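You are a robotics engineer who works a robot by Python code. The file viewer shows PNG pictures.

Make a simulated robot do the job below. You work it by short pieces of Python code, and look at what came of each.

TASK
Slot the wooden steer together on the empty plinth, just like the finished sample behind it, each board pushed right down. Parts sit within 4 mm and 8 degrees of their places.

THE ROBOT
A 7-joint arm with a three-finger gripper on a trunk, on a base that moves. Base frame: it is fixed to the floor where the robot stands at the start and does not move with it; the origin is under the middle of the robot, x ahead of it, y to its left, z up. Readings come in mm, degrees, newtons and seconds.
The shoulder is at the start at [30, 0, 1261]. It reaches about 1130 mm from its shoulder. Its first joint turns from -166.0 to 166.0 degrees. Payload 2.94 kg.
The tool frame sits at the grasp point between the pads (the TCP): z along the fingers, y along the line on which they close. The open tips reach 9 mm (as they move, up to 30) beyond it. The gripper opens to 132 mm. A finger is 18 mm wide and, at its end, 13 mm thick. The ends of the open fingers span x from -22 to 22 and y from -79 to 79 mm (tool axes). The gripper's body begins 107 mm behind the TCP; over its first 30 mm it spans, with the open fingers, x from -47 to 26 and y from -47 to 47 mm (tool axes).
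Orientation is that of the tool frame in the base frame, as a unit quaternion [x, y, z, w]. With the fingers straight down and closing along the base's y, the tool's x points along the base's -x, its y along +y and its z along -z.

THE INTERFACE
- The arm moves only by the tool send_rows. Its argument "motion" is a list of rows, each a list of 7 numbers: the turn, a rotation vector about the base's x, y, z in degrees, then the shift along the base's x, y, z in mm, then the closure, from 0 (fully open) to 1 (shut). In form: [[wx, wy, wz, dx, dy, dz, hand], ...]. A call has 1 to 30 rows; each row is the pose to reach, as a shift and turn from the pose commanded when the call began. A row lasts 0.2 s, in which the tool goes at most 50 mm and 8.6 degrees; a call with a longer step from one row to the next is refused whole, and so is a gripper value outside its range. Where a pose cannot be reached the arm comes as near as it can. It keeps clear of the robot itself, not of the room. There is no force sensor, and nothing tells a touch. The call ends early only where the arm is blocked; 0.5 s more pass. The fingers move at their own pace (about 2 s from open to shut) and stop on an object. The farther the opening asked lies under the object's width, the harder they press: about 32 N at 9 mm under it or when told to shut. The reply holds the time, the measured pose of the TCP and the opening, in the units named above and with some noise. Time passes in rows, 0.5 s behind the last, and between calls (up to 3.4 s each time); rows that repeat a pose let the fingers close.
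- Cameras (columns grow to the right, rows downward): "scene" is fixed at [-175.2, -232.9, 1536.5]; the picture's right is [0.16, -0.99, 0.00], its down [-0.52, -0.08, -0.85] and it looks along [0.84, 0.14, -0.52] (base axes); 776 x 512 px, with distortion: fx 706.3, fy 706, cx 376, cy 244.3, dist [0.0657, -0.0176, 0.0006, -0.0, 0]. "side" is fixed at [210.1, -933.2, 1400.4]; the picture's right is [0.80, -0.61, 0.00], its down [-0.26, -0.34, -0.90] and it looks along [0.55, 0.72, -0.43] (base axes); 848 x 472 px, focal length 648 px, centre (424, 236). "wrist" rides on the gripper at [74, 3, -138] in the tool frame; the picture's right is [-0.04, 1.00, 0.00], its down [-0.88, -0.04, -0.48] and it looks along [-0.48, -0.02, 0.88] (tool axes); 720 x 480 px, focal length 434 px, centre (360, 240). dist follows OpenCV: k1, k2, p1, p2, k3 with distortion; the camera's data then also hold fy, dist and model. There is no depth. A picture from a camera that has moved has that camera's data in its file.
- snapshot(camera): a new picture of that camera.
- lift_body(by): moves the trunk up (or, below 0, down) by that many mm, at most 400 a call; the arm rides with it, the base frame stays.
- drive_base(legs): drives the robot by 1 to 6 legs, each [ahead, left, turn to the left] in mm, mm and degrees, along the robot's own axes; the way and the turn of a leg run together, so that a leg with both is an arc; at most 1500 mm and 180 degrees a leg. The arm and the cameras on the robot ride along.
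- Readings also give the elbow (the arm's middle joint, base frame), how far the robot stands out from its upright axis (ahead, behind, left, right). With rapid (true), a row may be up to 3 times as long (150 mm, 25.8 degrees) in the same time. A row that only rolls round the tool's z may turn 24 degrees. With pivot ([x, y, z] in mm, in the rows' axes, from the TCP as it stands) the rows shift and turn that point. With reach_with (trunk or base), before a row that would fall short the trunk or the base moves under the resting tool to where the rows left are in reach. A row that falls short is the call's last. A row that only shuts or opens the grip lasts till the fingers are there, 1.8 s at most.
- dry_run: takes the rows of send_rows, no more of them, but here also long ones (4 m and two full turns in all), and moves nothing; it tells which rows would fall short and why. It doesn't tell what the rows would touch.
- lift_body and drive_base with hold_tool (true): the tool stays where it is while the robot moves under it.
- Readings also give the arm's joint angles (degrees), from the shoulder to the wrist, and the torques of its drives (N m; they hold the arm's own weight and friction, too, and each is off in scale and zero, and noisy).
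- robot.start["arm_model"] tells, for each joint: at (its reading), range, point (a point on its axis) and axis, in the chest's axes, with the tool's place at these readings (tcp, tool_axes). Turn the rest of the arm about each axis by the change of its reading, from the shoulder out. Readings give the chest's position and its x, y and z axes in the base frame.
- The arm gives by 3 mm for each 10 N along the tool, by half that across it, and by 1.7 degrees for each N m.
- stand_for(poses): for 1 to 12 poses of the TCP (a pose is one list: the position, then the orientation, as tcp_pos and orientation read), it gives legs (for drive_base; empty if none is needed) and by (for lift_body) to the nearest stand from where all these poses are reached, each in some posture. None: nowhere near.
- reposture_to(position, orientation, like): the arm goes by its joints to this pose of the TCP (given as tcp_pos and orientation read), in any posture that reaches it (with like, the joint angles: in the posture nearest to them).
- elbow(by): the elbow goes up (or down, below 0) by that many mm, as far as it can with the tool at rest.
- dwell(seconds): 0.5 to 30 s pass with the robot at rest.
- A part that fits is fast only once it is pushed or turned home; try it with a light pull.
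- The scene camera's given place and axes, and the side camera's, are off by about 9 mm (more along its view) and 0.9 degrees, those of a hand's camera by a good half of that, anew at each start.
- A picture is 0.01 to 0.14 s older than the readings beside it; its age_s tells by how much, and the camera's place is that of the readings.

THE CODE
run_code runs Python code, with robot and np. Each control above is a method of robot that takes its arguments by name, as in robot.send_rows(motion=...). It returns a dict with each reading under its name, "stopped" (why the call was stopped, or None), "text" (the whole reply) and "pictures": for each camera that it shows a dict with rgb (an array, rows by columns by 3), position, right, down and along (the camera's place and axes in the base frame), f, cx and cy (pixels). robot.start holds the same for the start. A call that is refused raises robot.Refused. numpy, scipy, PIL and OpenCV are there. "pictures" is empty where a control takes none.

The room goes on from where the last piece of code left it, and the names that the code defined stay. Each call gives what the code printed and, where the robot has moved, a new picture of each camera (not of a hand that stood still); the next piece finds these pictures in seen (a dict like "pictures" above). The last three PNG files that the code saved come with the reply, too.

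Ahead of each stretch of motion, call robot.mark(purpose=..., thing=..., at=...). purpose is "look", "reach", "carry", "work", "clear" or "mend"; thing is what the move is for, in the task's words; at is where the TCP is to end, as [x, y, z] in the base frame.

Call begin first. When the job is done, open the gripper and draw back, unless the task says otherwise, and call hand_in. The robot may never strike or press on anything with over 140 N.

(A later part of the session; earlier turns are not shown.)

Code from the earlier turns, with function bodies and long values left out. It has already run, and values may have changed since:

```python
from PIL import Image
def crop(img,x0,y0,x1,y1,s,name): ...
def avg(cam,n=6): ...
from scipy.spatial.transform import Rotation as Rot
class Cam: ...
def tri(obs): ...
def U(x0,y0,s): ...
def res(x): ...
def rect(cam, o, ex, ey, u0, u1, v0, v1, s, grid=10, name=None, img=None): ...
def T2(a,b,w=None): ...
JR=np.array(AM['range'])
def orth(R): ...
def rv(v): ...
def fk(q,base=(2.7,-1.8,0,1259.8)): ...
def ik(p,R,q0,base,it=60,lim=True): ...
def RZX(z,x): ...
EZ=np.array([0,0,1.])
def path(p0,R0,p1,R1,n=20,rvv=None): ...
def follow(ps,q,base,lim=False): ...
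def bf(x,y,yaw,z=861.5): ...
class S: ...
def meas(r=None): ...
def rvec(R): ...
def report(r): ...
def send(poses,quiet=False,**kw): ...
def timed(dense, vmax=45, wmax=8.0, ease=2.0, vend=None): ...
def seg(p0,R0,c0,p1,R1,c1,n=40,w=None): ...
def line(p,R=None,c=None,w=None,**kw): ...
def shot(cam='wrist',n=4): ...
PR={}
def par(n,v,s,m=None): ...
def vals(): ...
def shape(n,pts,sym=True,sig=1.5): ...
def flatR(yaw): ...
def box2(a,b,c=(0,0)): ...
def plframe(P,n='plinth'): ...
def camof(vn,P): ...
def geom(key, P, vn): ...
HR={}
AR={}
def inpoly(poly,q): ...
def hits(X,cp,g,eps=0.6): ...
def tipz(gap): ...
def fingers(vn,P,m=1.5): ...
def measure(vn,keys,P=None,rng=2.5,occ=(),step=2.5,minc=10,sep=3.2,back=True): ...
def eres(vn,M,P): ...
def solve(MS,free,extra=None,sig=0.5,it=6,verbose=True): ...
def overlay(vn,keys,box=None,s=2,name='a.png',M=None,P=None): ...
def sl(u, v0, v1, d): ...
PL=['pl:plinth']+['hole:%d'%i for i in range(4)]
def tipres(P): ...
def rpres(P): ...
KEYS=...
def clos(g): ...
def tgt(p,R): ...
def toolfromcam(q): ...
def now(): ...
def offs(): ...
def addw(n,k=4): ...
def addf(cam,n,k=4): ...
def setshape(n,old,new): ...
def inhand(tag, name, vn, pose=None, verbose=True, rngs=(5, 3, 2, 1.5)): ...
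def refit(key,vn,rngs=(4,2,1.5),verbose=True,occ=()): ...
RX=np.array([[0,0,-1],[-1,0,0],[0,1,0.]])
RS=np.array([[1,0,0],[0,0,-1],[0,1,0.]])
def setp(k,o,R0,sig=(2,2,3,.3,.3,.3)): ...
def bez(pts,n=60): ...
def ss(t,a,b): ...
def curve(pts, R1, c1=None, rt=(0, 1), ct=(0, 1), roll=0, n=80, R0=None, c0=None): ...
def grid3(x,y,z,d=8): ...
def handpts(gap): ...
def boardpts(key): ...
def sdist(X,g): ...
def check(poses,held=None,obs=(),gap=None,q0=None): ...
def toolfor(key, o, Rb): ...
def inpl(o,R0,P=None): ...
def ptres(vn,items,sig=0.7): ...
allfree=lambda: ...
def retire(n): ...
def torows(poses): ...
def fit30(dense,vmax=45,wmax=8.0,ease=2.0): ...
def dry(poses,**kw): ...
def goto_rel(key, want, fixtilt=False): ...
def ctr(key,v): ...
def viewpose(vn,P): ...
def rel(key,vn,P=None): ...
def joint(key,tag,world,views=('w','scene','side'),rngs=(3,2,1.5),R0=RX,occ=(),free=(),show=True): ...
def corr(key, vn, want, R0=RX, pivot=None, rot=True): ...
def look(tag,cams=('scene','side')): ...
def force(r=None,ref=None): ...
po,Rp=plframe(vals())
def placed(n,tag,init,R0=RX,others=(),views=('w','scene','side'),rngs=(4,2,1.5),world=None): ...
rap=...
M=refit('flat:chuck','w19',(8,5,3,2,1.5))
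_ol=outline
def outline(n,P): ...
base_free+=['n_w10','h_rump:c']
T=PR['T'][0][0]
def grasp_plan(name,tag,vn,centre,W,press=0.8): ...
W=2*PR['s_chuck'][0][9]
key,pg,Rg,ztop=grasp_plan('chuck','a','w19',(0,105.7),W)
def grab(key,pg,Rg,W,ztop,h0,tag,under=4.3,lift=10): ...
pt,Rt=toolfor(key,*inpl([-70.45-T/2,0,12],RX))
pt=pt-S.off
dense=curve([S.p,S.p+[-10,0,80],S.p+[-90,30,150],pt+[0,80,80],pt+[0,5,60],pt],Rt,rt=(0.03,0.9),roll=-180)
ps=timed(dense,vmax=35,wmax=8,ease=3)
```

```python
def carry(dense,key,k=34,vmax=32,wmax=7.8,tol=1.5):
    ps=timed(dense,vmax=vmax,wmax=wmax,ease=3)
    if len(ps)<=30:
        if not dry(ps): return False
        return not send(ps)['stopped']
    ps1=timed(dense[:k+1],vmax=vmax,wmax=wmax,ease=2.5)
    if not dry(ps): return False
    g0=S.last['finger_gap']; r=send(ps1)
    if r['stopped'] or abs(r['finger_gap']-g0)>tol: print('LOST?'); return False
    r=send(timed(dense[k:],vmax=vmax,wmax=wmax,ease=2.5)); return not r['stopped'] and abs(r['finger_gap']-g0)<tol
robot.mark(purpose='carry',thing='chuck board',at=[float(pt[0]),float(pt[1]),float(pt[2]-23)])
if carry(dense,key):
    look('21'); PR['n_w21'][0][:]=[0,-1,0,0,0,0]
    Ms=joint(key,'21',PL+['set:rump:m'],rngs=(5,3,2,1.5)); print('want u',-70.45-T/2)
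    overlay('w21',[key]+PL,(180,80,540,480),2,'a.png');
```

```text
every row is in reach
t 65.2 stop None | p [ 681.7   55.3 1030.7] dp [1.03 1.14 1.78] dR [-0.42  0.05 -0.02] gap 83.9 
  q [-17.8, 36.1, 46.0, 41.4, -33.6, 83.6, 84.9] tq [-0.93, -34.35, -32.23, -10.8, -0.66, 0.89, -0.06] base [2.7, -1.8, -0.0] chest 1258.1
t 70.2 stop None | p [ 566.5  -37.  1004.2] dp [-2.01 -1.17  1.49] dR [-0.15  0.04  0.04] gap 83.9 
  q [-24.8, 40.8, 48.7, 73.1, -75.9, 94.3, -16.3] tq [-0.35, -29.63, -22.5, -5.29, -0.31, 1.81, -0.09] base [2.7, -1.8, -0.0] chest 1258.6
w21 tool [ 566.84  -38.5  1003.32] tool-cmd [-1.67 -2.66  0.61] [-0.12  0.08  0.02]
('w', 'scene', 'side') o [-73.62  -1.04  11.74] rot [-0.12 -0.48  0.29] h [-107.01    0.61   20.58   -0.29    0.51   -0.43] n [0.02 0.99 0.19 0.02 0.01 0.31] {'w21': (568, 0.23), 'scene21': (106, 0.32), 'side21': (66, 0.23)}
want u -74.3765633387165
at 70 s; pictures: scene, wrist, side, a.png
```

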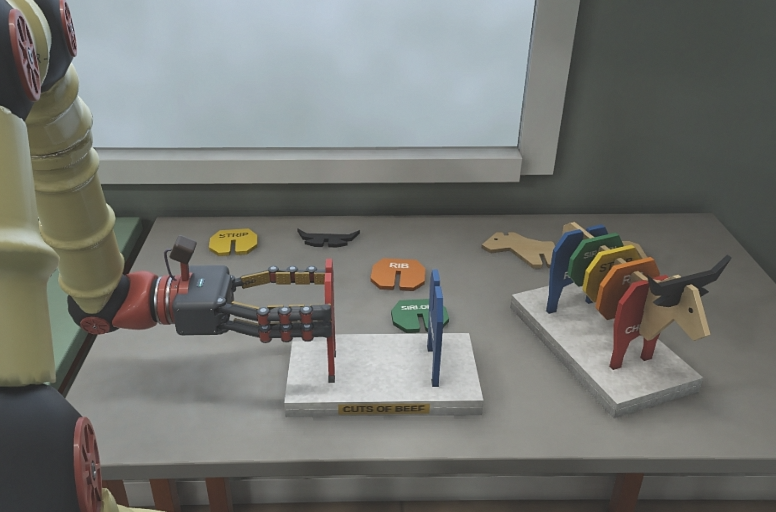

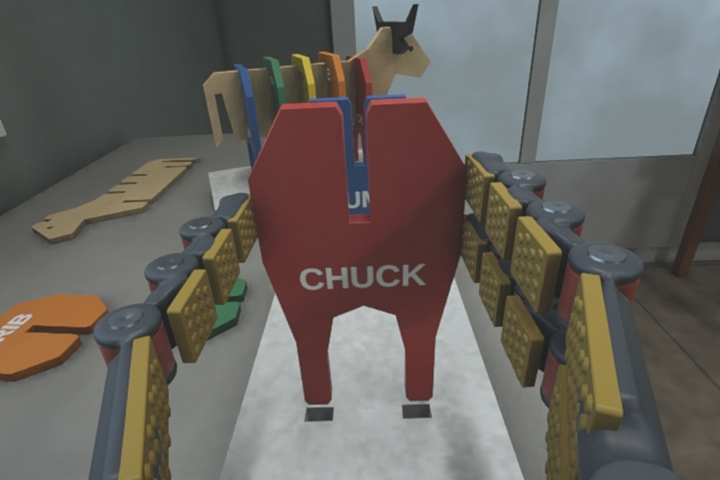

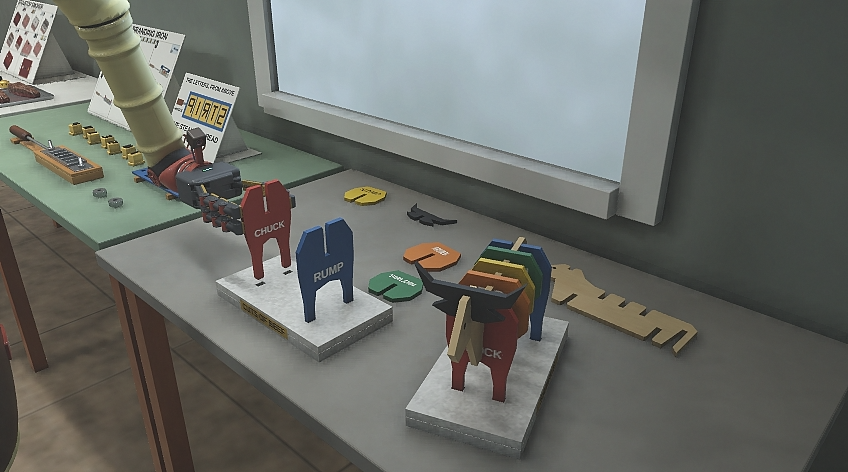

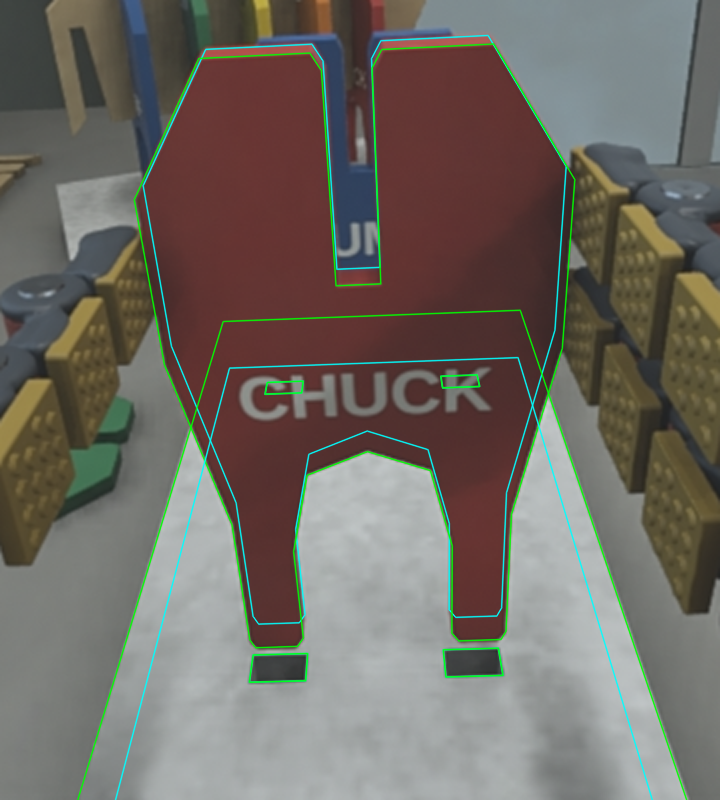

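```python
def fixedonly(key,tag,R0=RX,occ=()):
    o,Rr=rel(key,'w'+tag); n=key.split(':')[1]; k=n+':t'; AR[k]=R0; par('a_'+k,np.r_[o,rvec(Rr@R0.T)],(2,.5,.5,.3,1,.5))
    for g in (2,1.5):
        Ms={v+tag:measure(v+tag,['set:'+k],rng=g,occ=list(occ)) for v in('scene','side')}; sd=solve(Ms,['a_'+k],verbose=False)
    print('fixed cams only',PR['a_'+k][0],sd['a_'+k]); return PR['a_'+k][0]
a=fixedonly(key,'21',occ=['pl:plinth'])
o,Rr=rel(key,'w21'); bias=(o[0]-a[0])*0.7
pn,Rn=corr(key,'w21',[-70.45-T/2+bias,-0.4,3],rot=False)
r=send(timed(curve([S.p,[pn[0],pn[1],S.p[2]-3],pn],Rn),vmax=5)); look('22')
PR['n_w22'][0][:]=PR['n_w21'][0]; Ms=joint(key,'22',PL+['set:rump:m']); a=fixedonly(key,'22',occ=['pl:plinth'])
a=overlay('scene22',[],(305,330,365,400),8,None); b=overlay('w22',[key]+PL,(270,370,470,440),4,None)
Image.fromarray(np.hstack([a,np.vstack([b,overlay('w22',[],(270,370,470,440),4,None)])])).save('a.png')
```

```text
fixed cams only [-73.93  -1.29  11.43  -0.12  -0.4    0.52] [0.14 0.24 0.25 0.15 0.08 0.13]
t 71.2 stop None | p [567.2 -36.7 995.6] dp [-1.85 -1.51  1.63] dR [-0.02 -0.06  0.04] gap 83.9 
  q [-24.9, 41.8, 48.6, 72.3, -75.8, 94.2, -16.1] tq [-1.09, -29.01, -22.7, -5.61, -0.32, 1.84, -0.09] base [2.7, -1.8, -0.0] chest 1258.6
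w22 tool [567.4  -37.6  997.32] tool-cmd [-1.65 -2.42  3.35] [-0.11  0.02 -0.03]
('w', 'scene', 'side') o [-74.21  -0.36   4.32] rot [-0.16 -0.35  0.34] h [-106.97    0.66   20.67   -0.27    0.6    -0.49] n [ 0.08  0.45 -1.19  0.25  0.08  0.39] {'w22': (580, 0.24), 'scene22': (109, 0.24), 'side22': (65, 0.24)}
fixed cams only [-74.39  -0.65   4.04  -0.13  -0.28   0.53] [0.14 0.24 0.28 0.15 0.08 0.13]
at 71 s; pictures: scene, wrist, side, a.png
```

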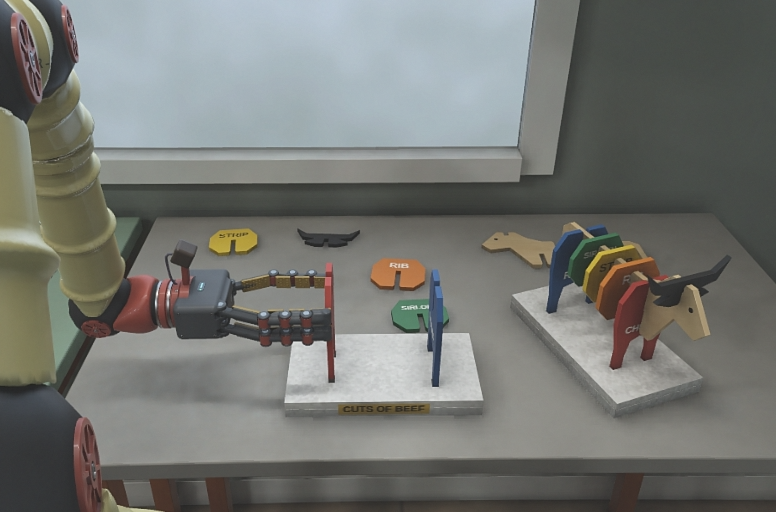

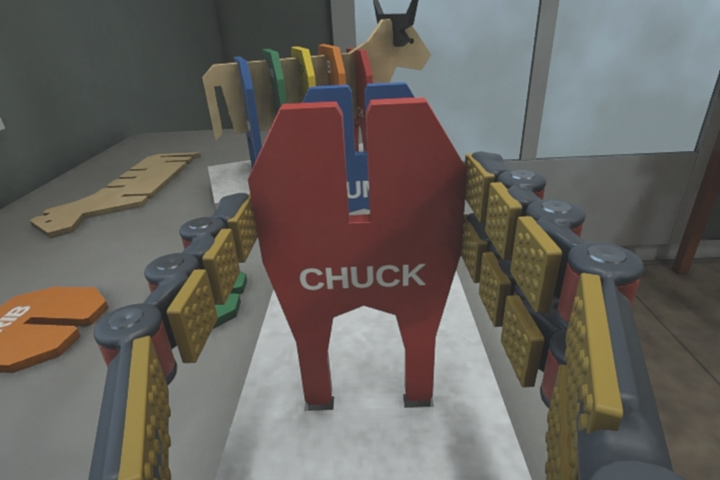

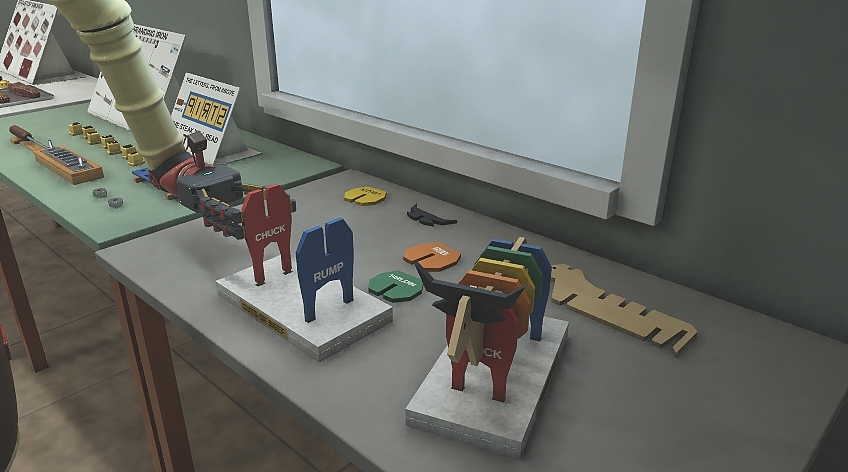

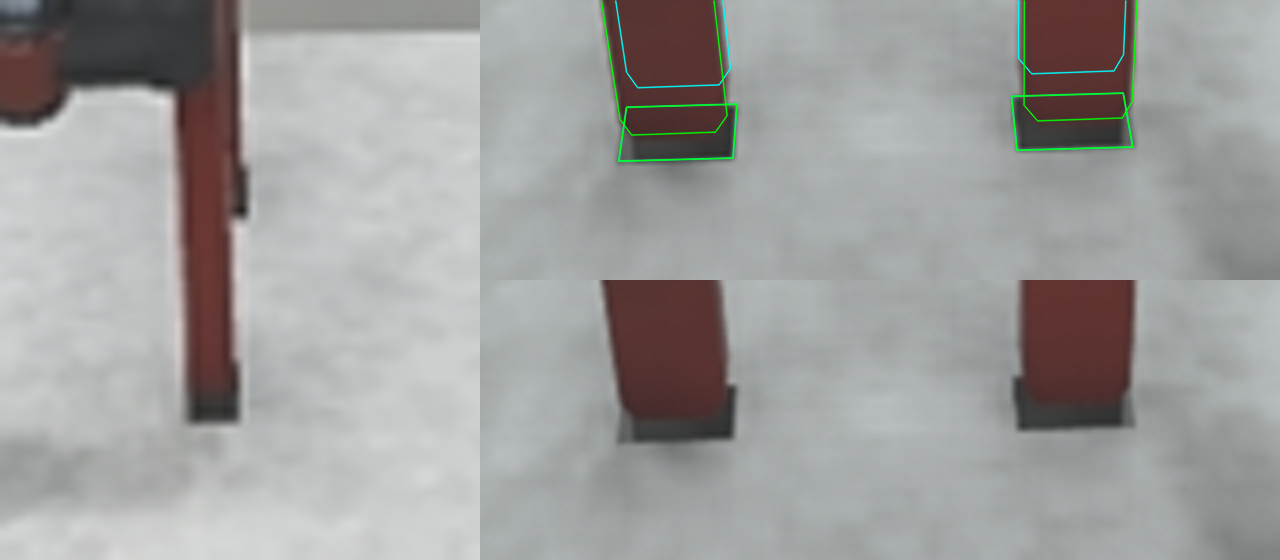

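```python
ref=S.last
r=send(line(S.p-EZ*8+Rp[:,1]*0.1,vmax=3,ease=1)); F=force(ref=ref); print(F)
if F[2]<3:
    robot.mark(purpose='work',thing='chuck board',at=[float(x) for x in S.p-EZ*8])
    r=send(line(S.p-EZ*10.5,vmax=3,ease=1)); print(force(ref=ref))
look('23'); PR['n_w23'][0][:]=PR['n_w22'][0]; Ms=joint(key,'23',PL+['set:rump:m'],rngs=(4,3,2,1.5)); a=fixedonly(key,'23',occ=['pl:plinth'])
```

```text
t 72.4 stop None | p [568.6 -35.  988.8] dp [-0.55  0.17  2.83] dR [-0.49  0.01 -0.31] gap 83.9 
  q [-24.8, 43.5, 48.3, 71.0, -75.9, 94.7, -16.2] tq [-1.27, -26.1, -20.52, -5.53, -0.24, -0.69, -0.13] base [2.7, -1.8, -0.0] chest 1258.1
[-2.45 -0.14  9.01]
w23 tool [570.02 -36.31 991.38] tool-cmd [ 0.88 -1.14  5.41] [-0.68  0.   -0.2 ]
('w', 'scene', 'side') o [-74.66   1.32   0.96] rot [-0.11 -0.68  0.21] h [-104.79    0.23   20.24   -0.2     0.41   -0.25] n [-1.05  0.43 -0.98  0.26  0.2   0.36] {'w23': (535, 0.2), 'scene23': (116, 0.26), 'side23': (65, 0.3)}
fixed cams only [-74.71   1.     0.11  -0.04  -0.72   0.44] [0.14 0.24 0.26 0.15 0.09 0.14]
at 72 s; pictures: scene, wrist, side
```

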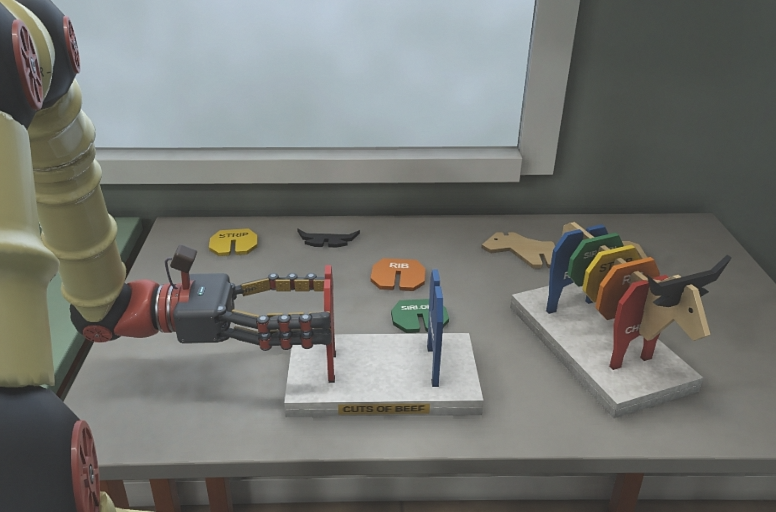

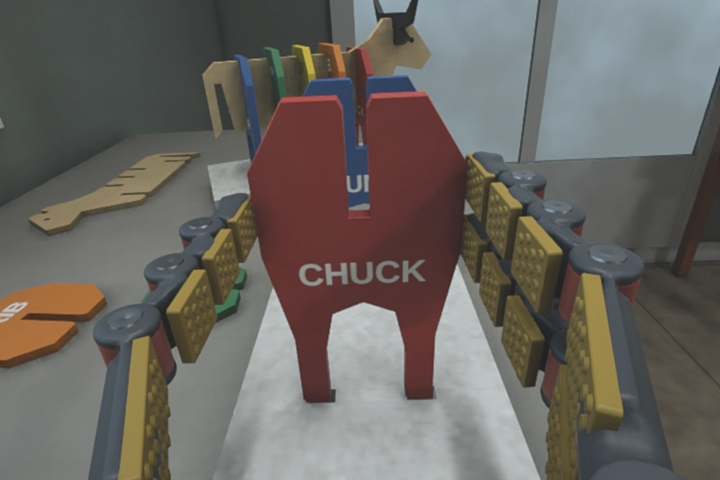

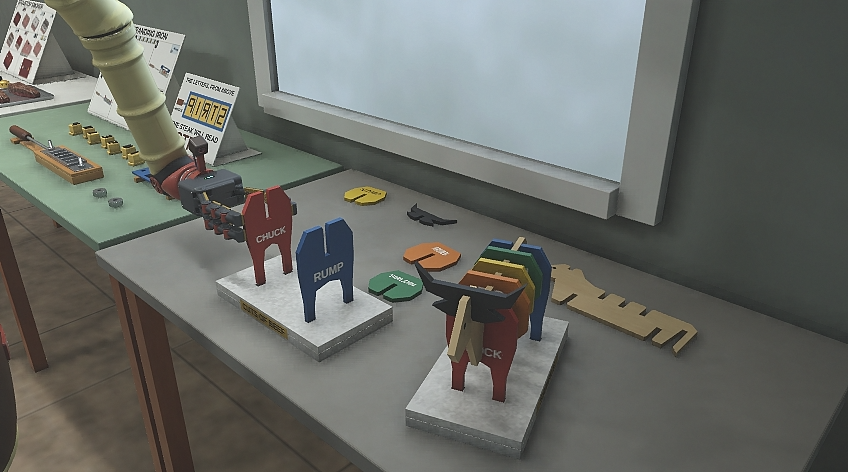

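```python
a=overlay('scene23',[],(305,330,365,400),8,None); b=overlay('w23',[key]+PL,(285,370,450,417),6,None)
Image.fromarray(np.hstack([a,np.vstack([b,overlay('w23',[],(285,370,450,417),6,None)])[:560]])).save('a.png')
```

```text
at 72 s; pictures: a.png
```

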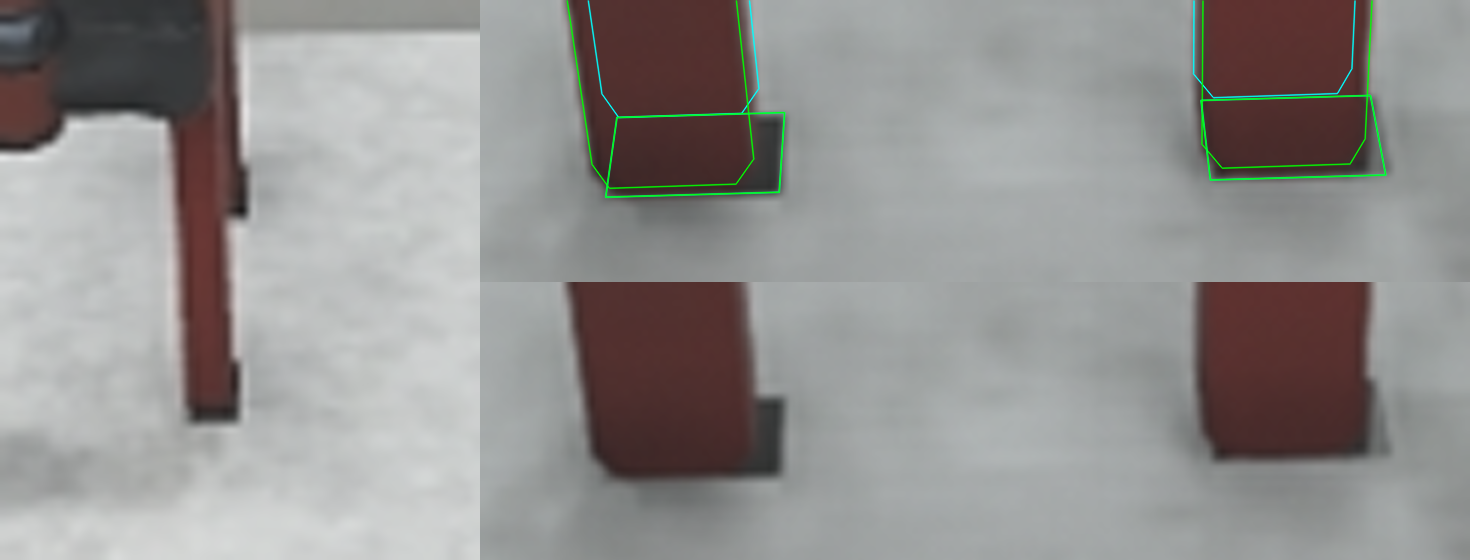

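```python
d=Rp[:,0]*0.8-Rp[:,1]*1.1
p0=S.p.copy()
ps=[(p0+EZ*1.5,S.R,S.c),(p0+EZ*3+d*0.3,S.R,S.c),(p0+EZ*3+d,S.R,S.c),(p0+EZ*2+d,S.R,S.c),(p0+d,S.R,S.c),(p0+d-EZ*1,S.R,S.c)]
r=send(ps); F=force(ref=ref); print(F)
look('24'); PR['n_w24'][0][:]=PR['n_w22'][0]; Ms=joint(key,'24',PL+['set:rump:m'],rngs=(4,3,2,1.5)); a=fixedonly(key,'24',occ=['pl:plinth'])
```

```text
t 73.9 stop None | p [567.  -35.1 987. ] dp [-1.2   1.05  2.03] dR [-0.03  0.05 -0.08] gap 83.9 
  q [-24.9, 42.3, 50.2, 70.1, -75.8, 94.2, -16.2] tq [-0.63, -29.96, -22.3, -5.14, -0.23, 1.73, -0.14] base [2.7, -1.8, -0.0] chest 1258.7
[0.06 0.86 0.27]
w24 tool [567.66 -36.83 988.15] tool-cmd [-0.54 -0.68  3.18] [-0.13  0.07 -0.02]
('w', 'scene', 'side') o [-74.05   0.16  -2.01] rot [-0.02 -0.75  0.4 ] h [-104.68    0.24   21.67   -0.19    1.17   -0.26] n [-0.    0.25 -0.57  0.42  0.15  0.35] {'w24': (541, 0.22), 'scene24': (106, 0.36), 'side24': (63, 0.25)}
fixed cams only [-74.22  -0.09  -2.63  -0.    -0.69   0.58] [0.15 0.24 0.27 0.15 0.09 0.14]
at 74 s; pictures: scene, wrist, side
```

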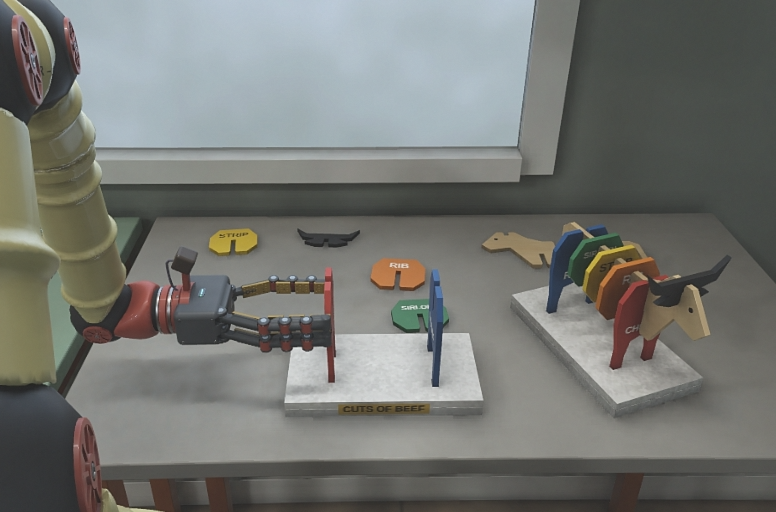

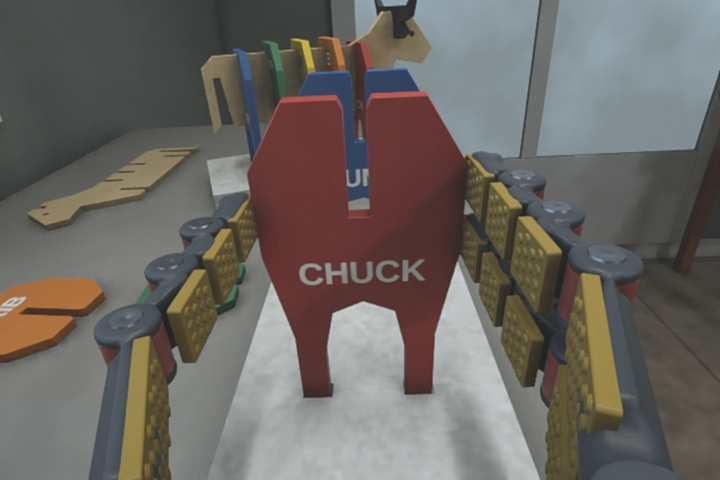

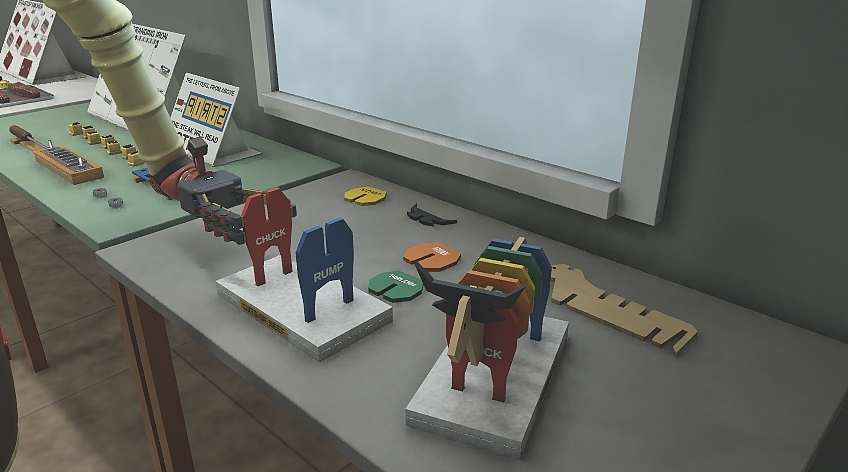

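```python
robot.mark(purpose='work',thing='chuck board',at=[float(x) for x in S.p-EZ*9])
r=send(line(S.p-EZ*12+Rp[:,0]*0.4,vmax=3,ease=1)); print(force(ref=ref))
look('25'); PR['n_w25'][0][:]=PR['n_w24'][0]; Ms=joint(key,'25',PL+['set:rump:m'],rngs=(4,3,2,1.5)); a=fixedonly(key,'25',occ=['pl:plinth'])
if a[2]<-10.7:
    p1=S.p+EZ*1.8
    robot.mark(purpose='clear',thing='chuck board',at=[float(x) for x in p1-Rp[:,0]*40])
    r=send([(p1,S.R,S.c),(p1,S.R,clos(98))]); look('26'); PR['n_w26'][0][:]=PR['n_w24'][0]
    Ms=placed('chuck','26',[-74.3,0,-11.4],world=PL+['set:rump:m'])
```

```text
t 75.2 stop None | p [568.  -36.5 978.9] dp [-0.27  0.04  5.93] dR [-0.45  0.19 -0.14] gap 83.9 
  q [-24.9, 44.0, 49.9, 69.0, -75.8, 94.5, -16.1] tq [-1.22, -27.5, -21.54, -5.52, -0.22, 0.63, 0.01] base [2.7, -1.8, -0.0] chest 1258.6
[-0.92 -0.17  4.39]
w25 tool [567.47 -36.06 977.96] tool-cmd [-0.8   0.48  4.99] [-0.41  0.16 -0.18]
('w', 'scene', 'side') o [-73.58   0.24 -11.17] rot [-0.03 -0.99  0.32] h [-104.69    0.3    21.59   -0.13    1.09   -0.28] n [ 0.37 -0.43  0.34  0.38  0.01  0.38] {'w25': (565, 0.22), 'scene25': (104, 0.35), 'side25': (61, 0.26)}
fixed cams only [-73.91   0.03 -11.7   -0.08  -0.86   0.59] [0.16 0.26 0.27 0.16 0.09 0.14]
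t 76.1 stop None | p [567.2 -35.4 976.9] dp [-1.07  1.14  2.13] dR [ 0.04 -0.11 -0.25] gap 97.5 
  q [-24.9, 43.6, 50.1, 69.3, -75.7, 94.1, -15.6] tq [-0.74, -29.82, -21.9, -5.02, -0.23, 1.64, -0.11] base [2.7, -1.8, -0.0] chest 1258.0
w26 tool [568.08 -37.36 977.62] tool-cmd [-0.19 -0.82  2.85] [ 0.   -0.12 -0.03]
chuck [-73.73   0.4  -11.31  -0.06  -0.02   0.06] sd [0.12 0.06 0.11 0.05 0.07 0.1 ] {'w26': (610, 0.22), 'scene26': (110, 0.38), 'side26': (62, 0.24)}
at 77 s; pictures: scene, wrist, side
```

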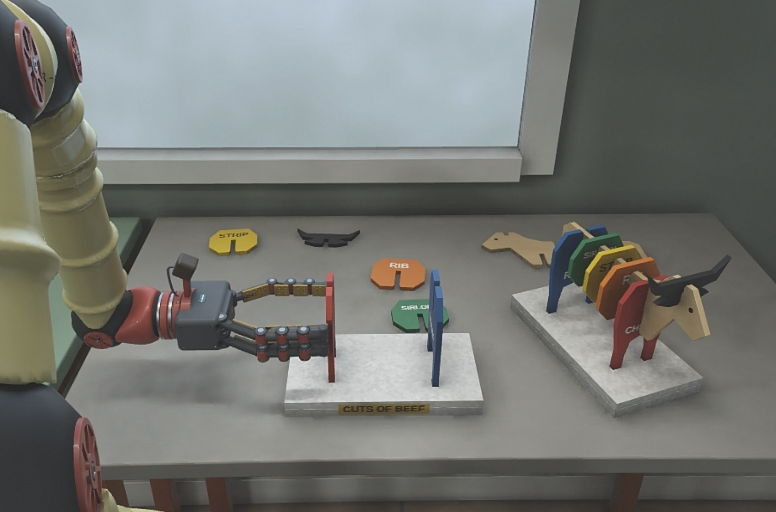

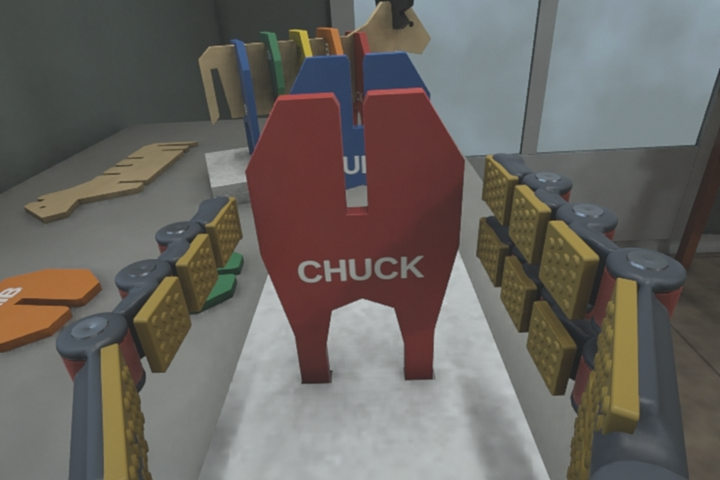

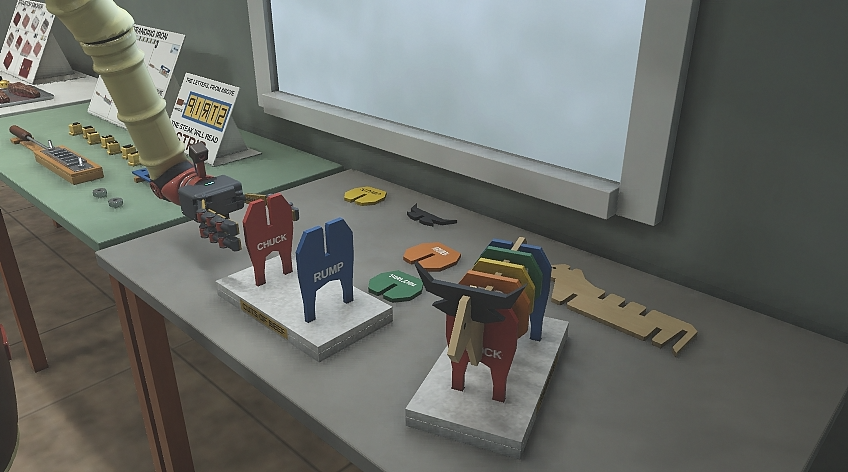

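```python
P=vals(); _,o,Rb,_=geom('flat:spine',P,None); UG=-33.
pgS=o+Rb@[UG,39.5,0]; pgS[2]=P['zt'][0]+27; RgS=RZX([0,0,-1],-Rb[:,0]); print(pgS,RgS[:,1])
HR['spine:a']=np.round(RgS.T@Rb); par('h_spine:a',np.r_[HR['spine:a']@[-UG,-39.5,0]+[0,0,20],0,0,0],[5,5,5,3,3,3])
ptS,RtS=toolfor('hand:spine:a',*inpl([0,-T/2,56.5],RS)); print(ptS,RtS)
ch=S.last['chest position'][2]
for b in [(140,-450),(130,-400),(150,-520),(120,-480)]:
    base=(b[0],b[1],0,ch); sh=np.array([b[0]-2.7,b[1]+1.8,0])
    ph=pgS+EZ*240-sh
    d1=curve([S.p,S.p-Rp[:,0]*90+EZ*20,S.p-Rp[:,0]*130+EZ*150,ph],RgS,rt=(0.12,1))
    q1,e1=follow([(p,R) for p,R,c in d1[::4]],S.last['joint angles'],(2.7,-1.8,0,ch))
    q2,e2=follow(path(ph+sh,RgS,pgS,RgS),q1[-1],base)
    d3=curve([pgS,pgS+EZ*330,pgS+[-100,200,330],ptS+EZ*260,ptS+EZ*90],RtS,rt=(0.25,0.95),R0=RgS)
    q3,e3=follow([(p,R) for p,R,c in d3[::2]]+path(ptS+EZ*90,RtS,ptS,RtS,5),q2[-1],base)
    print(b,q1[-1],'\n ',q2[-1],'\n ',q3[-1],max(e1.max(),e2.max(),e3.max()),'\n  margin',np.minimum(q3-JR[:,0],JR[:,1]-q3).min(0),'step',np.abs(np.diff(q3,axis=0)).max(0))
def Q(p,R): return [float(x) for x in np.r_[p,Rot.from_matrix(R).as_quat()]]
print(robot.stand_for(poses=[Q(pgS,RgS),Q(pgS+EZ*200,RgS),Q(ptS,RtS),Q(ptS+EZ*90,RtS)])['text'])
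```

```text
[ 959.19 -402.58  885.76] [0.99 0.17 0.  ]
[ 555.02 -101.66  980.75] [[-0.17  0.    0.99]
 [ 0.99  0.    0.17]
 [ 0.    1.    0.  ]]
(140, -450) [  -3.25   64.5   -19.73   63.99    0.07   71.4  -276.46] 
  [  -3.27   77.91  -13.97   63.09    0.08   53.13 -276.47] 
  [ -67.83   94.67  -55.94  156.88 -121.16   98.07  -76.61] 0.023110381714134282 
  margin [  96.17   23.33  -30.43  -23.93   30.32   16.93 -104.47] step [ 3.39  4.68 12.13  9.8  33.82  8.02 35.59]
(130, -400) [   0.36   66.32  -20.04   60.88    0.06   73.   -280.06] 
  [   0.34   79.51  -14.36   60.17    0.07   54.85 -280.07] 
  [ -62.12  120.5  -152.54  193.03 -126.21   78.33 -105.16] 0.027804269133964568 
  margin [ 101.88   -2.5  -126.54  -60.47   35.4    36.67 -108.07] step [ 3.34 10.8  27.46 15.96 43.17  6.87 44.78]
(150, -520) [  -8.37   63.8   -19.38   64.86    0.08   70.89 -271.35] 
  [  -8.39   77.28  -13.59   63.88    0.1    52.59 -271.36] 
  [ -73.12   74.85  -14.84  131.76 -116.33   95.12  -79.39] 0.025902040577730795 
  margin [ 90.88  40.72   1.13  -1.13  37.94  19.88 -99.36] step [ 3.32  3.12  3.12  5.46 24.28  7.53 26.13]
(120, -480) [  -5.28   69.14  -20.09   55.36    0.07   75.75 -274.43] 
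  [  -5.3    81.98  -14.54   55.      0.08   57.72 -274.44] 
  [ -66.68   86.26  -37.94  145.5  -122.5    97.37  -78.3 ] 0.02207347573737625 
  margin [  97.32   31.74  -15.84  -12.67   30.93   17.63 -102.44] step [ 3.14  3.35  7.85  7.95 28.87  7.87 30.68]
legs: [[225.0, -375.0, 0.0]]
by: 0.0
at 77 s; pictures: scene, wrist, side
```

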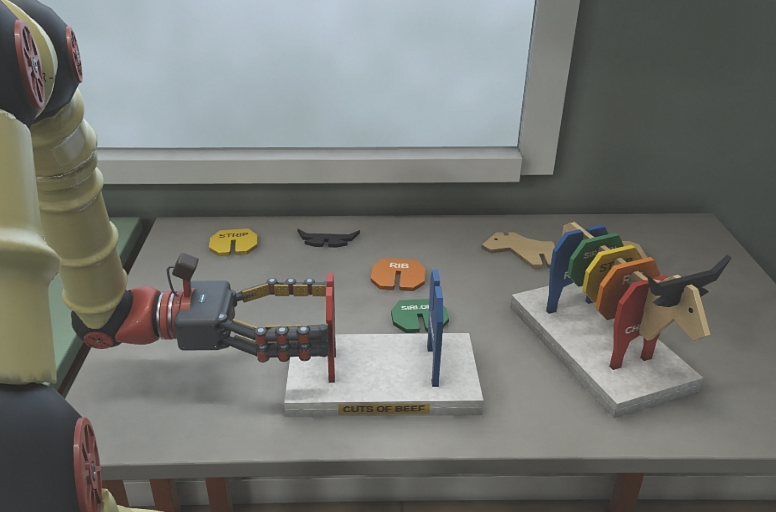

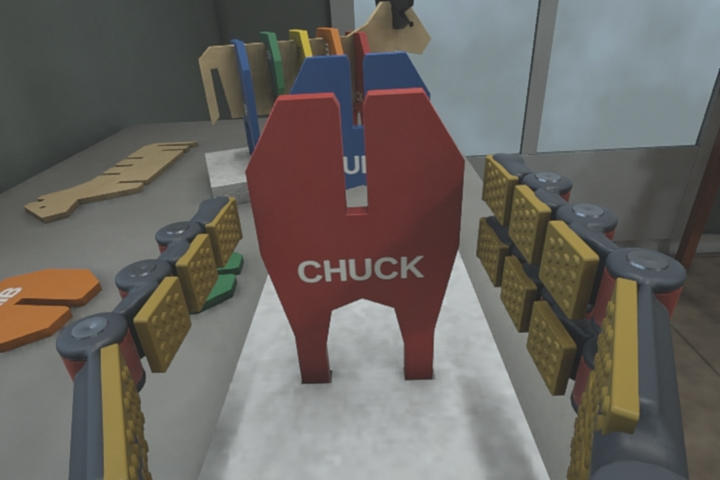

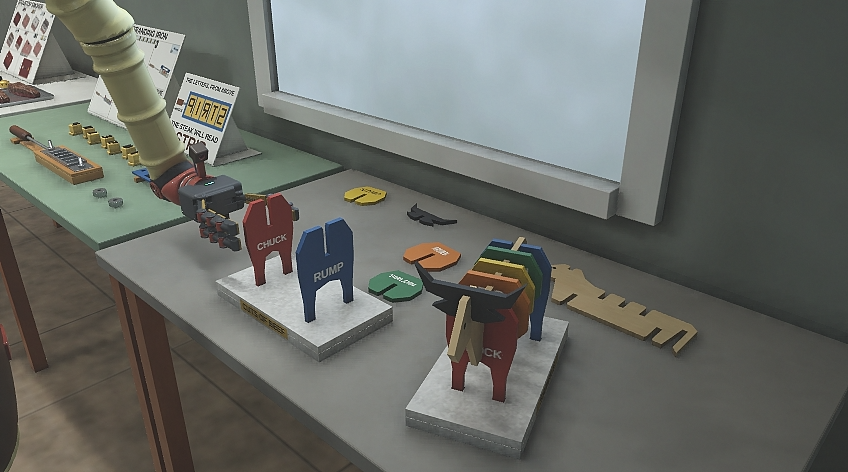

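```python
def ik(p,R,q0,base,it=60,lim=True):
    q=np.array(q0,float)
    for k in range(it):
        pp,RR,pts,axs=fk(q,base)
        e=np.r_[(p-pp)/300,Rot.from_matrix(R@RR.T).as_rotvec()]
        if np.linalg.norm(e)<1e-4 and k>3: break
        J=np.vstack([np.cross(axs,pp-pts).T/300,axs.T]); Ji=J.T@np.linalg.inv(J@J.T+1e-4*np.eye(6))
        dq=np.degrees(Ji@e)
        if k<3:
            z=np.zeros(7); z[2]=0.2*(45-q[2]); z[3]=0.1*(75-q[3]); dq+=(np.eye(7)-Ji@J)@z
        m=np.abs(dq).max()
        if m>15: dq*=15/m
        q=q+dq
        if lim: q=np.clip(q,JR[:,0],JR[:,1])
    return q,np.linalg.norm(e)*300
UG=-17.6
pgS=o+Rb@[UG,39.5,0]; pgS[2]=P['zt'][0]+27; RgS=RZX([0,0,-1],Rb[:,0]); print(pgS,RgS[:,1])
HR['spine:a']=np.round(RgS.T@Rb); par('h_spine:a',np.r_[HR['spine:a']@[-UG,-39.5,0]+[0,0,20],0,0,0],[5,5,5,3,3,3])
ptS,RtS=toolfor('hand:spine:a',*inpl([0,-T/2,56.5],RS)); print(ptS)
for b in [(140,-450),(150,-520),(130,-560)]:
    base=(b[0],b[1],0,ch); sh=np.array([b[0]-2.7,b[1]+1.8,0])
    ph=pgS+EZ*240-sh
    d1=curve([S.p,S.p-Rp[:,0]*90+EZ*20,S.p-Rp[:,0]*130+EZ*150,ph],RgS,rt=(0.12,1))
    q1,e1=follow([(p,R) for p,R,c in d1[::4]],S.last['joint angles'],(2.7,-1.8,0,ch))
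    q2,e2=follow(path(ph+sh,RgS,pgS,RgS),q1[-1],base)
    d3=curve([pgS,pgS+EZ*330,pgS+[-100,200,330],ptS+EZ*260,ptS+EZ*90],RtS,rt=(0.25,0.95),R0=RgS)
    q3,e3=follow([(p,R) for p,R,c in d3[::2]]+path(ptS+EZ*90,RtS,ptS,RtS,5),q2[-1],base)
    print(b,q1[-1],'\n ',q2[-1],'\n ',q3[-1],max(e1.max(),e2.max(),e3.max()),'\n  margin',np.minimum(q3-JR[:,0],JR[:,1]-q3).min(0),'step',np.abs(np.diff(q3,axis=0)).max(0))
    print('  pts',fk(q3[-1],base)[2].round().tolist())
print(q3[::3,4:].round().tolist())
print(S.last['stands out'])
```

```text
[ 961.78 -417.76  885.76] [-0.99 -0.17 -0.  ]
[ 557.67 -116.83  980.75]
(140, -450) [ -2.14  45.97  23.52  34.95   0.06  75.74 -97.56] 
  [ -2.16  61.62  25.54  34.86   0.07  58.15 -97.57] 
  [ -66.31   34.87   57.01   99.26 -123.13   95.99   99.39] 7.283159729498797e-05 
  margin [97.69 36.01  3.85 32.99 35.18 19.01 72.61] step [ 3.38  8.72 10.15  4.43 17.13  8.4  18.41]
  pts [[168.0, -448.0, 1081.0], [168.0, -448.0, 1259.0], [219.0, -330.0, 1443.0], [308.0, -127.0, 1394.0], [315.0, -113.0, 1256.0], [294.0, -163.0, 981.0], [363.0, -151.0, 981.0]]
(150, -520) [ -7.25  44.79  24.31  35.98   0.08  75.08 -92.46] 
  [ -7.27  60.56  26.27  35.91   0.09  57.41 -92.47] 
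  [ -72.05   36.42   54.16   92.83 -117.83   91.43   93.09] 2.8539540267104033e-05 
  margin [91.95 53.87 18.03 34.05 42.59 23.57 78.91] step [ 3.33  5.67  6.72  4.12 15.71  7.12 17.05]
  pts [[178.0, -518.0, 1081.0], [178.0, -518.0, 1259.0], [218.0, -391.0, 1439.0], [287.0, -179.0, 1395.0], [298.0, -147.0, 1261.0], [294.0, -163.0, 981.0], [363.0, -151.0, 981.0]]
(130, -560) [ -9.86  52.59  19.06  28.86   0.08  79.64 -89.85] 
  [ -9.88  67.66  21.08  29.1    0.09  62.32 -89.86] 
  [ -71.13   38.26   52.06   87.76 -118.77   88.92   88.4 ] 2.3612656581915116e-05 
  margin [92.87 50.31 23.45 27.22 43.3  26.08 82.14] step [ 3.08  4.68  5.81  4.18 15.22  6.62 16.46]
  pts [[158.0, -558.0, 1081.0], [158.0, -558.0, 1259.0], [202.0, -426.0, 1435.0], [275.0, -215.0, 1392.0], [290.0, -172.0, 1261.0], [294.0, -163.0, 981.0], [363.0, -151.0, 981.0]]
[[0.0, 62.0, -90.0], [0.0, 66.0, -89.0], [0.0, 70.0, -88.0], [0.0, 73.0, -86.0], [-0.0, 72.0, -83.0], [-1.0, 63.0, -79.0], [-6.0, 48.0, -72.0], [-20.0, 32.0, -54.0], [-59.0, 24.0, -11.0], [-98.0, 33.0, 32.0], [-117.0, 51.0, 57.0], [-121.0, 69.0, 70.0], [-120.0, 81.0, 77.0], [-119.0, 85.0, 81.0], [-119.0, 87.0, 85.0], [-119.0, 89.0, 88.0]]
[633.0, 270.0, 280.0, 270.0]
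at 77 s; pictures: none, as the robot has not moved
```

```python
b=(160,-510); sh=np.array([b[0]-2.7,b[1]+1.8,0]); ph=pgS+EZ*225-sh
MINE=['set:rump:m','set:chuck:m']
ps,rap=fit30(curve([S.p,S.p-Rp[:,0]*100+EZ*5,S.p-Rp[:,0]*130+EZ*140,ph],RgS,clos(95),rt=(0.12,1)))
check(ps,None,MINE); print(rap)
_l=S.last; check([(ph+sh*t,RgS,clos(95)) for t in np.linspace(0,1,12)],None,MINE)
if dry(ps):
    robot.mark(purpose='reach',thing='spine board',at=[float(x) for x in pgS])
    r=send(ps,rapid=rap)
    pb,Rb0=now(); b0=r['robot x, y, heading']
    r=robot.drive_base(legs=[[float(sh[0]),float(sh[1]),0.]]); S.last=r; print(r['text'])
    print('tool now',now()[0],'before',pb,b0)
```

```text
16 rows; close: {('hand', 'set:chuck:m'): (11.2, 0)}
 q end [ -6.61  42.36  26.61  39.2    0.08  71.98 -93.1 ] 
 margin [132.71  71.72  47.6   37.2   89.22  19.8   78.9 ] err 0.0 max step [3.49 7.65 3.7  9.04 9.46 5.64 9.62]
False
12 rows; close: {}
 q end [  24.18   78.33   -7.86   22.89   -0.01   86.52 -123.87] 
 margin [139.82  38.79  18.14  12.98 163.92  23.41  48.13] err 164.14 max step [ 3.45 18.15 18.86  8.06  0.01  8.78  3.44]
every row is in reach
t 80.3 stop None | p [ 804.9   90.7 1111. ] dp [0.42 0.26 0.24] dR [ 0.01 -0.16 -0.2 ] gap 95.4 
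  q [-6.5, 43.2, 18.5, 48.9, 0.2, 69.1, -93.2] tq [-0.86, -36.71, -31.81, -13.71, 0.29, -0.07, -0.01] base [2.7, -1.8, -0.0] chest 1257.5
clock: 83.9
tcp_pos: [966.1, -418.4, 1110.4]
orientation: [0.765, -0.644, -0.001, 0.0]
finger_gap: 95.4
joint angles: [-6.5, 43.2, 18.5, 48.9, 0.2, 69.0, -93.2]
joint torques: [-1.06, -37.58, -31.67, -13.35, 0.39, -0.03, -0.02]
elbow: [557.3, -466.9, 1493.9]
trunk travel left (down, up): [-323.0, 217.0]
robot x, y, heading: [160.8, -509.1, 0.1]
stands out: [875.0, 293.0, 277.0, 270.0]
chest position: [169.6, -508.9, 1258.3]
chest axes: [[1.0, 0.0037, -0.0069], [-0.0037, 1.0, -0.0014], [0.0069, 0.0014, 1.0]]
tool now [ 965.91 -417.97 1110.96] before [ 805.44   89.3  1112.1 ] [2.7, -1.8, -0.0]
at 84 s; pictures: scene, wrist, side
```

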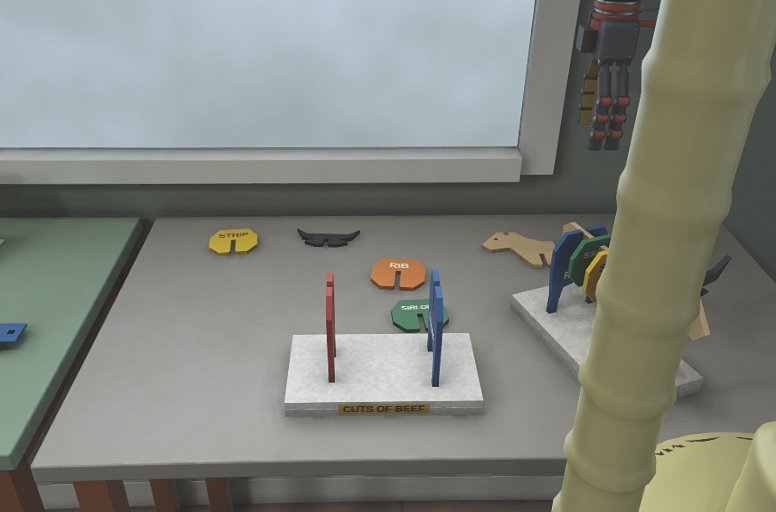

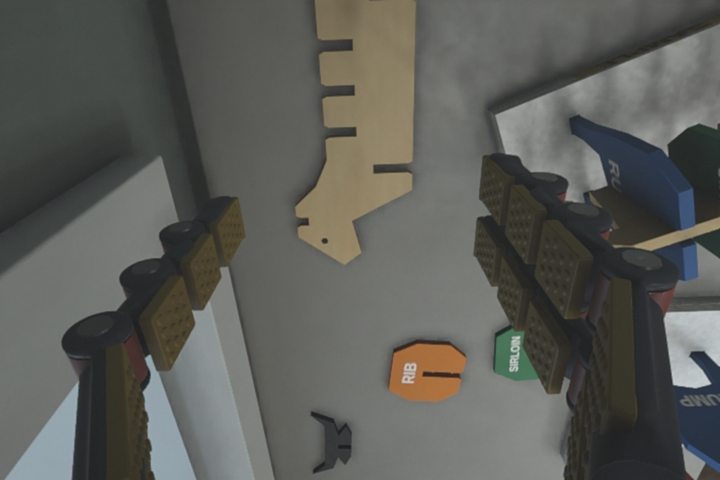

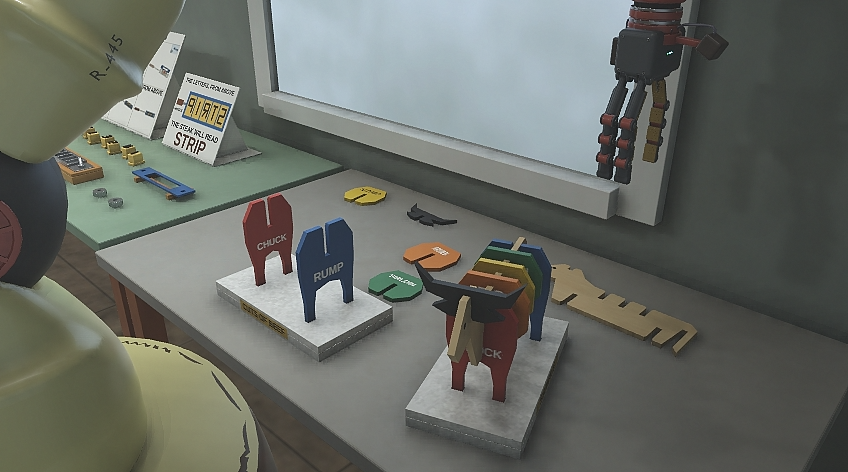

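```python
def rebase():
    p,R=now(); p2,R2=meas(); S.p=(p+p2)/2-np.array([0.3,0,0.8]); S.R=Rot.from_matrix([R,R2]).mean().as_matrix()
rebase(); look('27')
Ms=placed('chuck','27',None,views=('scene','side'),others=MINE[:1]); Ms=placed('rump','27',None,views=('scene','side'),others=MINE[1:])
def locate(vn,keys,rngs=(6,4,2,1.5),occ=()):
    PR['n_'+vn][2][:]=[2,2,1.5,.2,.2,.25]
    for g in rngs:
        M=measure(vn,keys,rng=g,occ=occ); solve({vn:M},['n_'+vn],verbose=False)
    print(vn,PR['n_'+vn][0],len(eres(vn,M,vals())),np.median(np.abs(eres(vn,M,vals()))).round(2)); return M
KEYS['w27']=['flat:spine','flat:rib','flat:sirloin','flat:horns','pl:sample','set:rump:s','set:spine:s']
M=locate('w27',KEYS['w27'])
p,R=viewpose('w27',vals()); S.off=p-S.p; print(S.off)
pg=pgS+EZ*55; Rn=RgS@R.T@S.R
ps=timed(curve([S.p,pg-S.off+EZ*60,pg-S.off],Rn),vmax=35); check(ps,None,MINE)
if dry(ps):
    r=send(ps); addw('w28'); PR['n_w28'][0][:]=PR['n_w27'][0]; KEYS['w28']=['flat:spine','flat:rib','flat:horns']; M=locate('w28',KEYS['w28'])
    overlay('w28',KEYS['w28'],(200,0,520,480),2,'a.png',M);
```

```text
w27 tool [ 965.91 -417.97 1110.96] tool-cmd [0.21 0.22 1.08] [-0.   -0.14 -0.03]
chuck [-74.03  -0.1  -11.95  -0.17  -0.04   0.34] sd [0.16 0.35 0.33 0.2  0.09 0.13] {'scene27': (125, 0.26), 'side27': (62, 0.13)}
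rump [ 66.2   -0.41 -11.83  -0.14  -0.01   0.14] sd [0.15 0.24 0.23 0.14 0.08 0.1 ] {'scene27': (136, 0.16), 'side27': (120, 0.14)}
w27 [ 4.34 -3.52  1.97 -0.03  0.05  0.21] 617 0.23
[ 4.55 -3.31  3.05]
7 rows; close: {}
 q end [ -6.73  51.91  29.63  40.79   0.14  57.91 -92.75] 
 margin [157.27  66.09  48.06  38.75 163.85  44.78  78.65] err 0.0 max step [0.09 2.16 3.4  1.25 0.01 2.8  0.15]
every row is in reach
t 85.6 stop None | p [ 955.9 -414.4  937. ] dp [-1.33  0.05 -0.71] dR [0.04 0.   0.3 ] gap 95.4 
  q [-6.8, 51.0, 24.4, 49.6, 0.2, 54.5, -92.9] tq [-0.05, -38.29, -30.9, -12.47, 0.27, -0.05, -0.08] base [160.8, -508.9, 0.1] chest 1258.4
w28 tool [ 956.4  -415.86  938.84] tool-cmd [-0.83 -1.41  1.13] [ 0.01 -0.18  0.39]
w28 [ 3.53 -2.24  0.82 -0.33 -0.11  0.06] 448 0.22
at 86 s; pictures: scene, wrist, side, a.png
```

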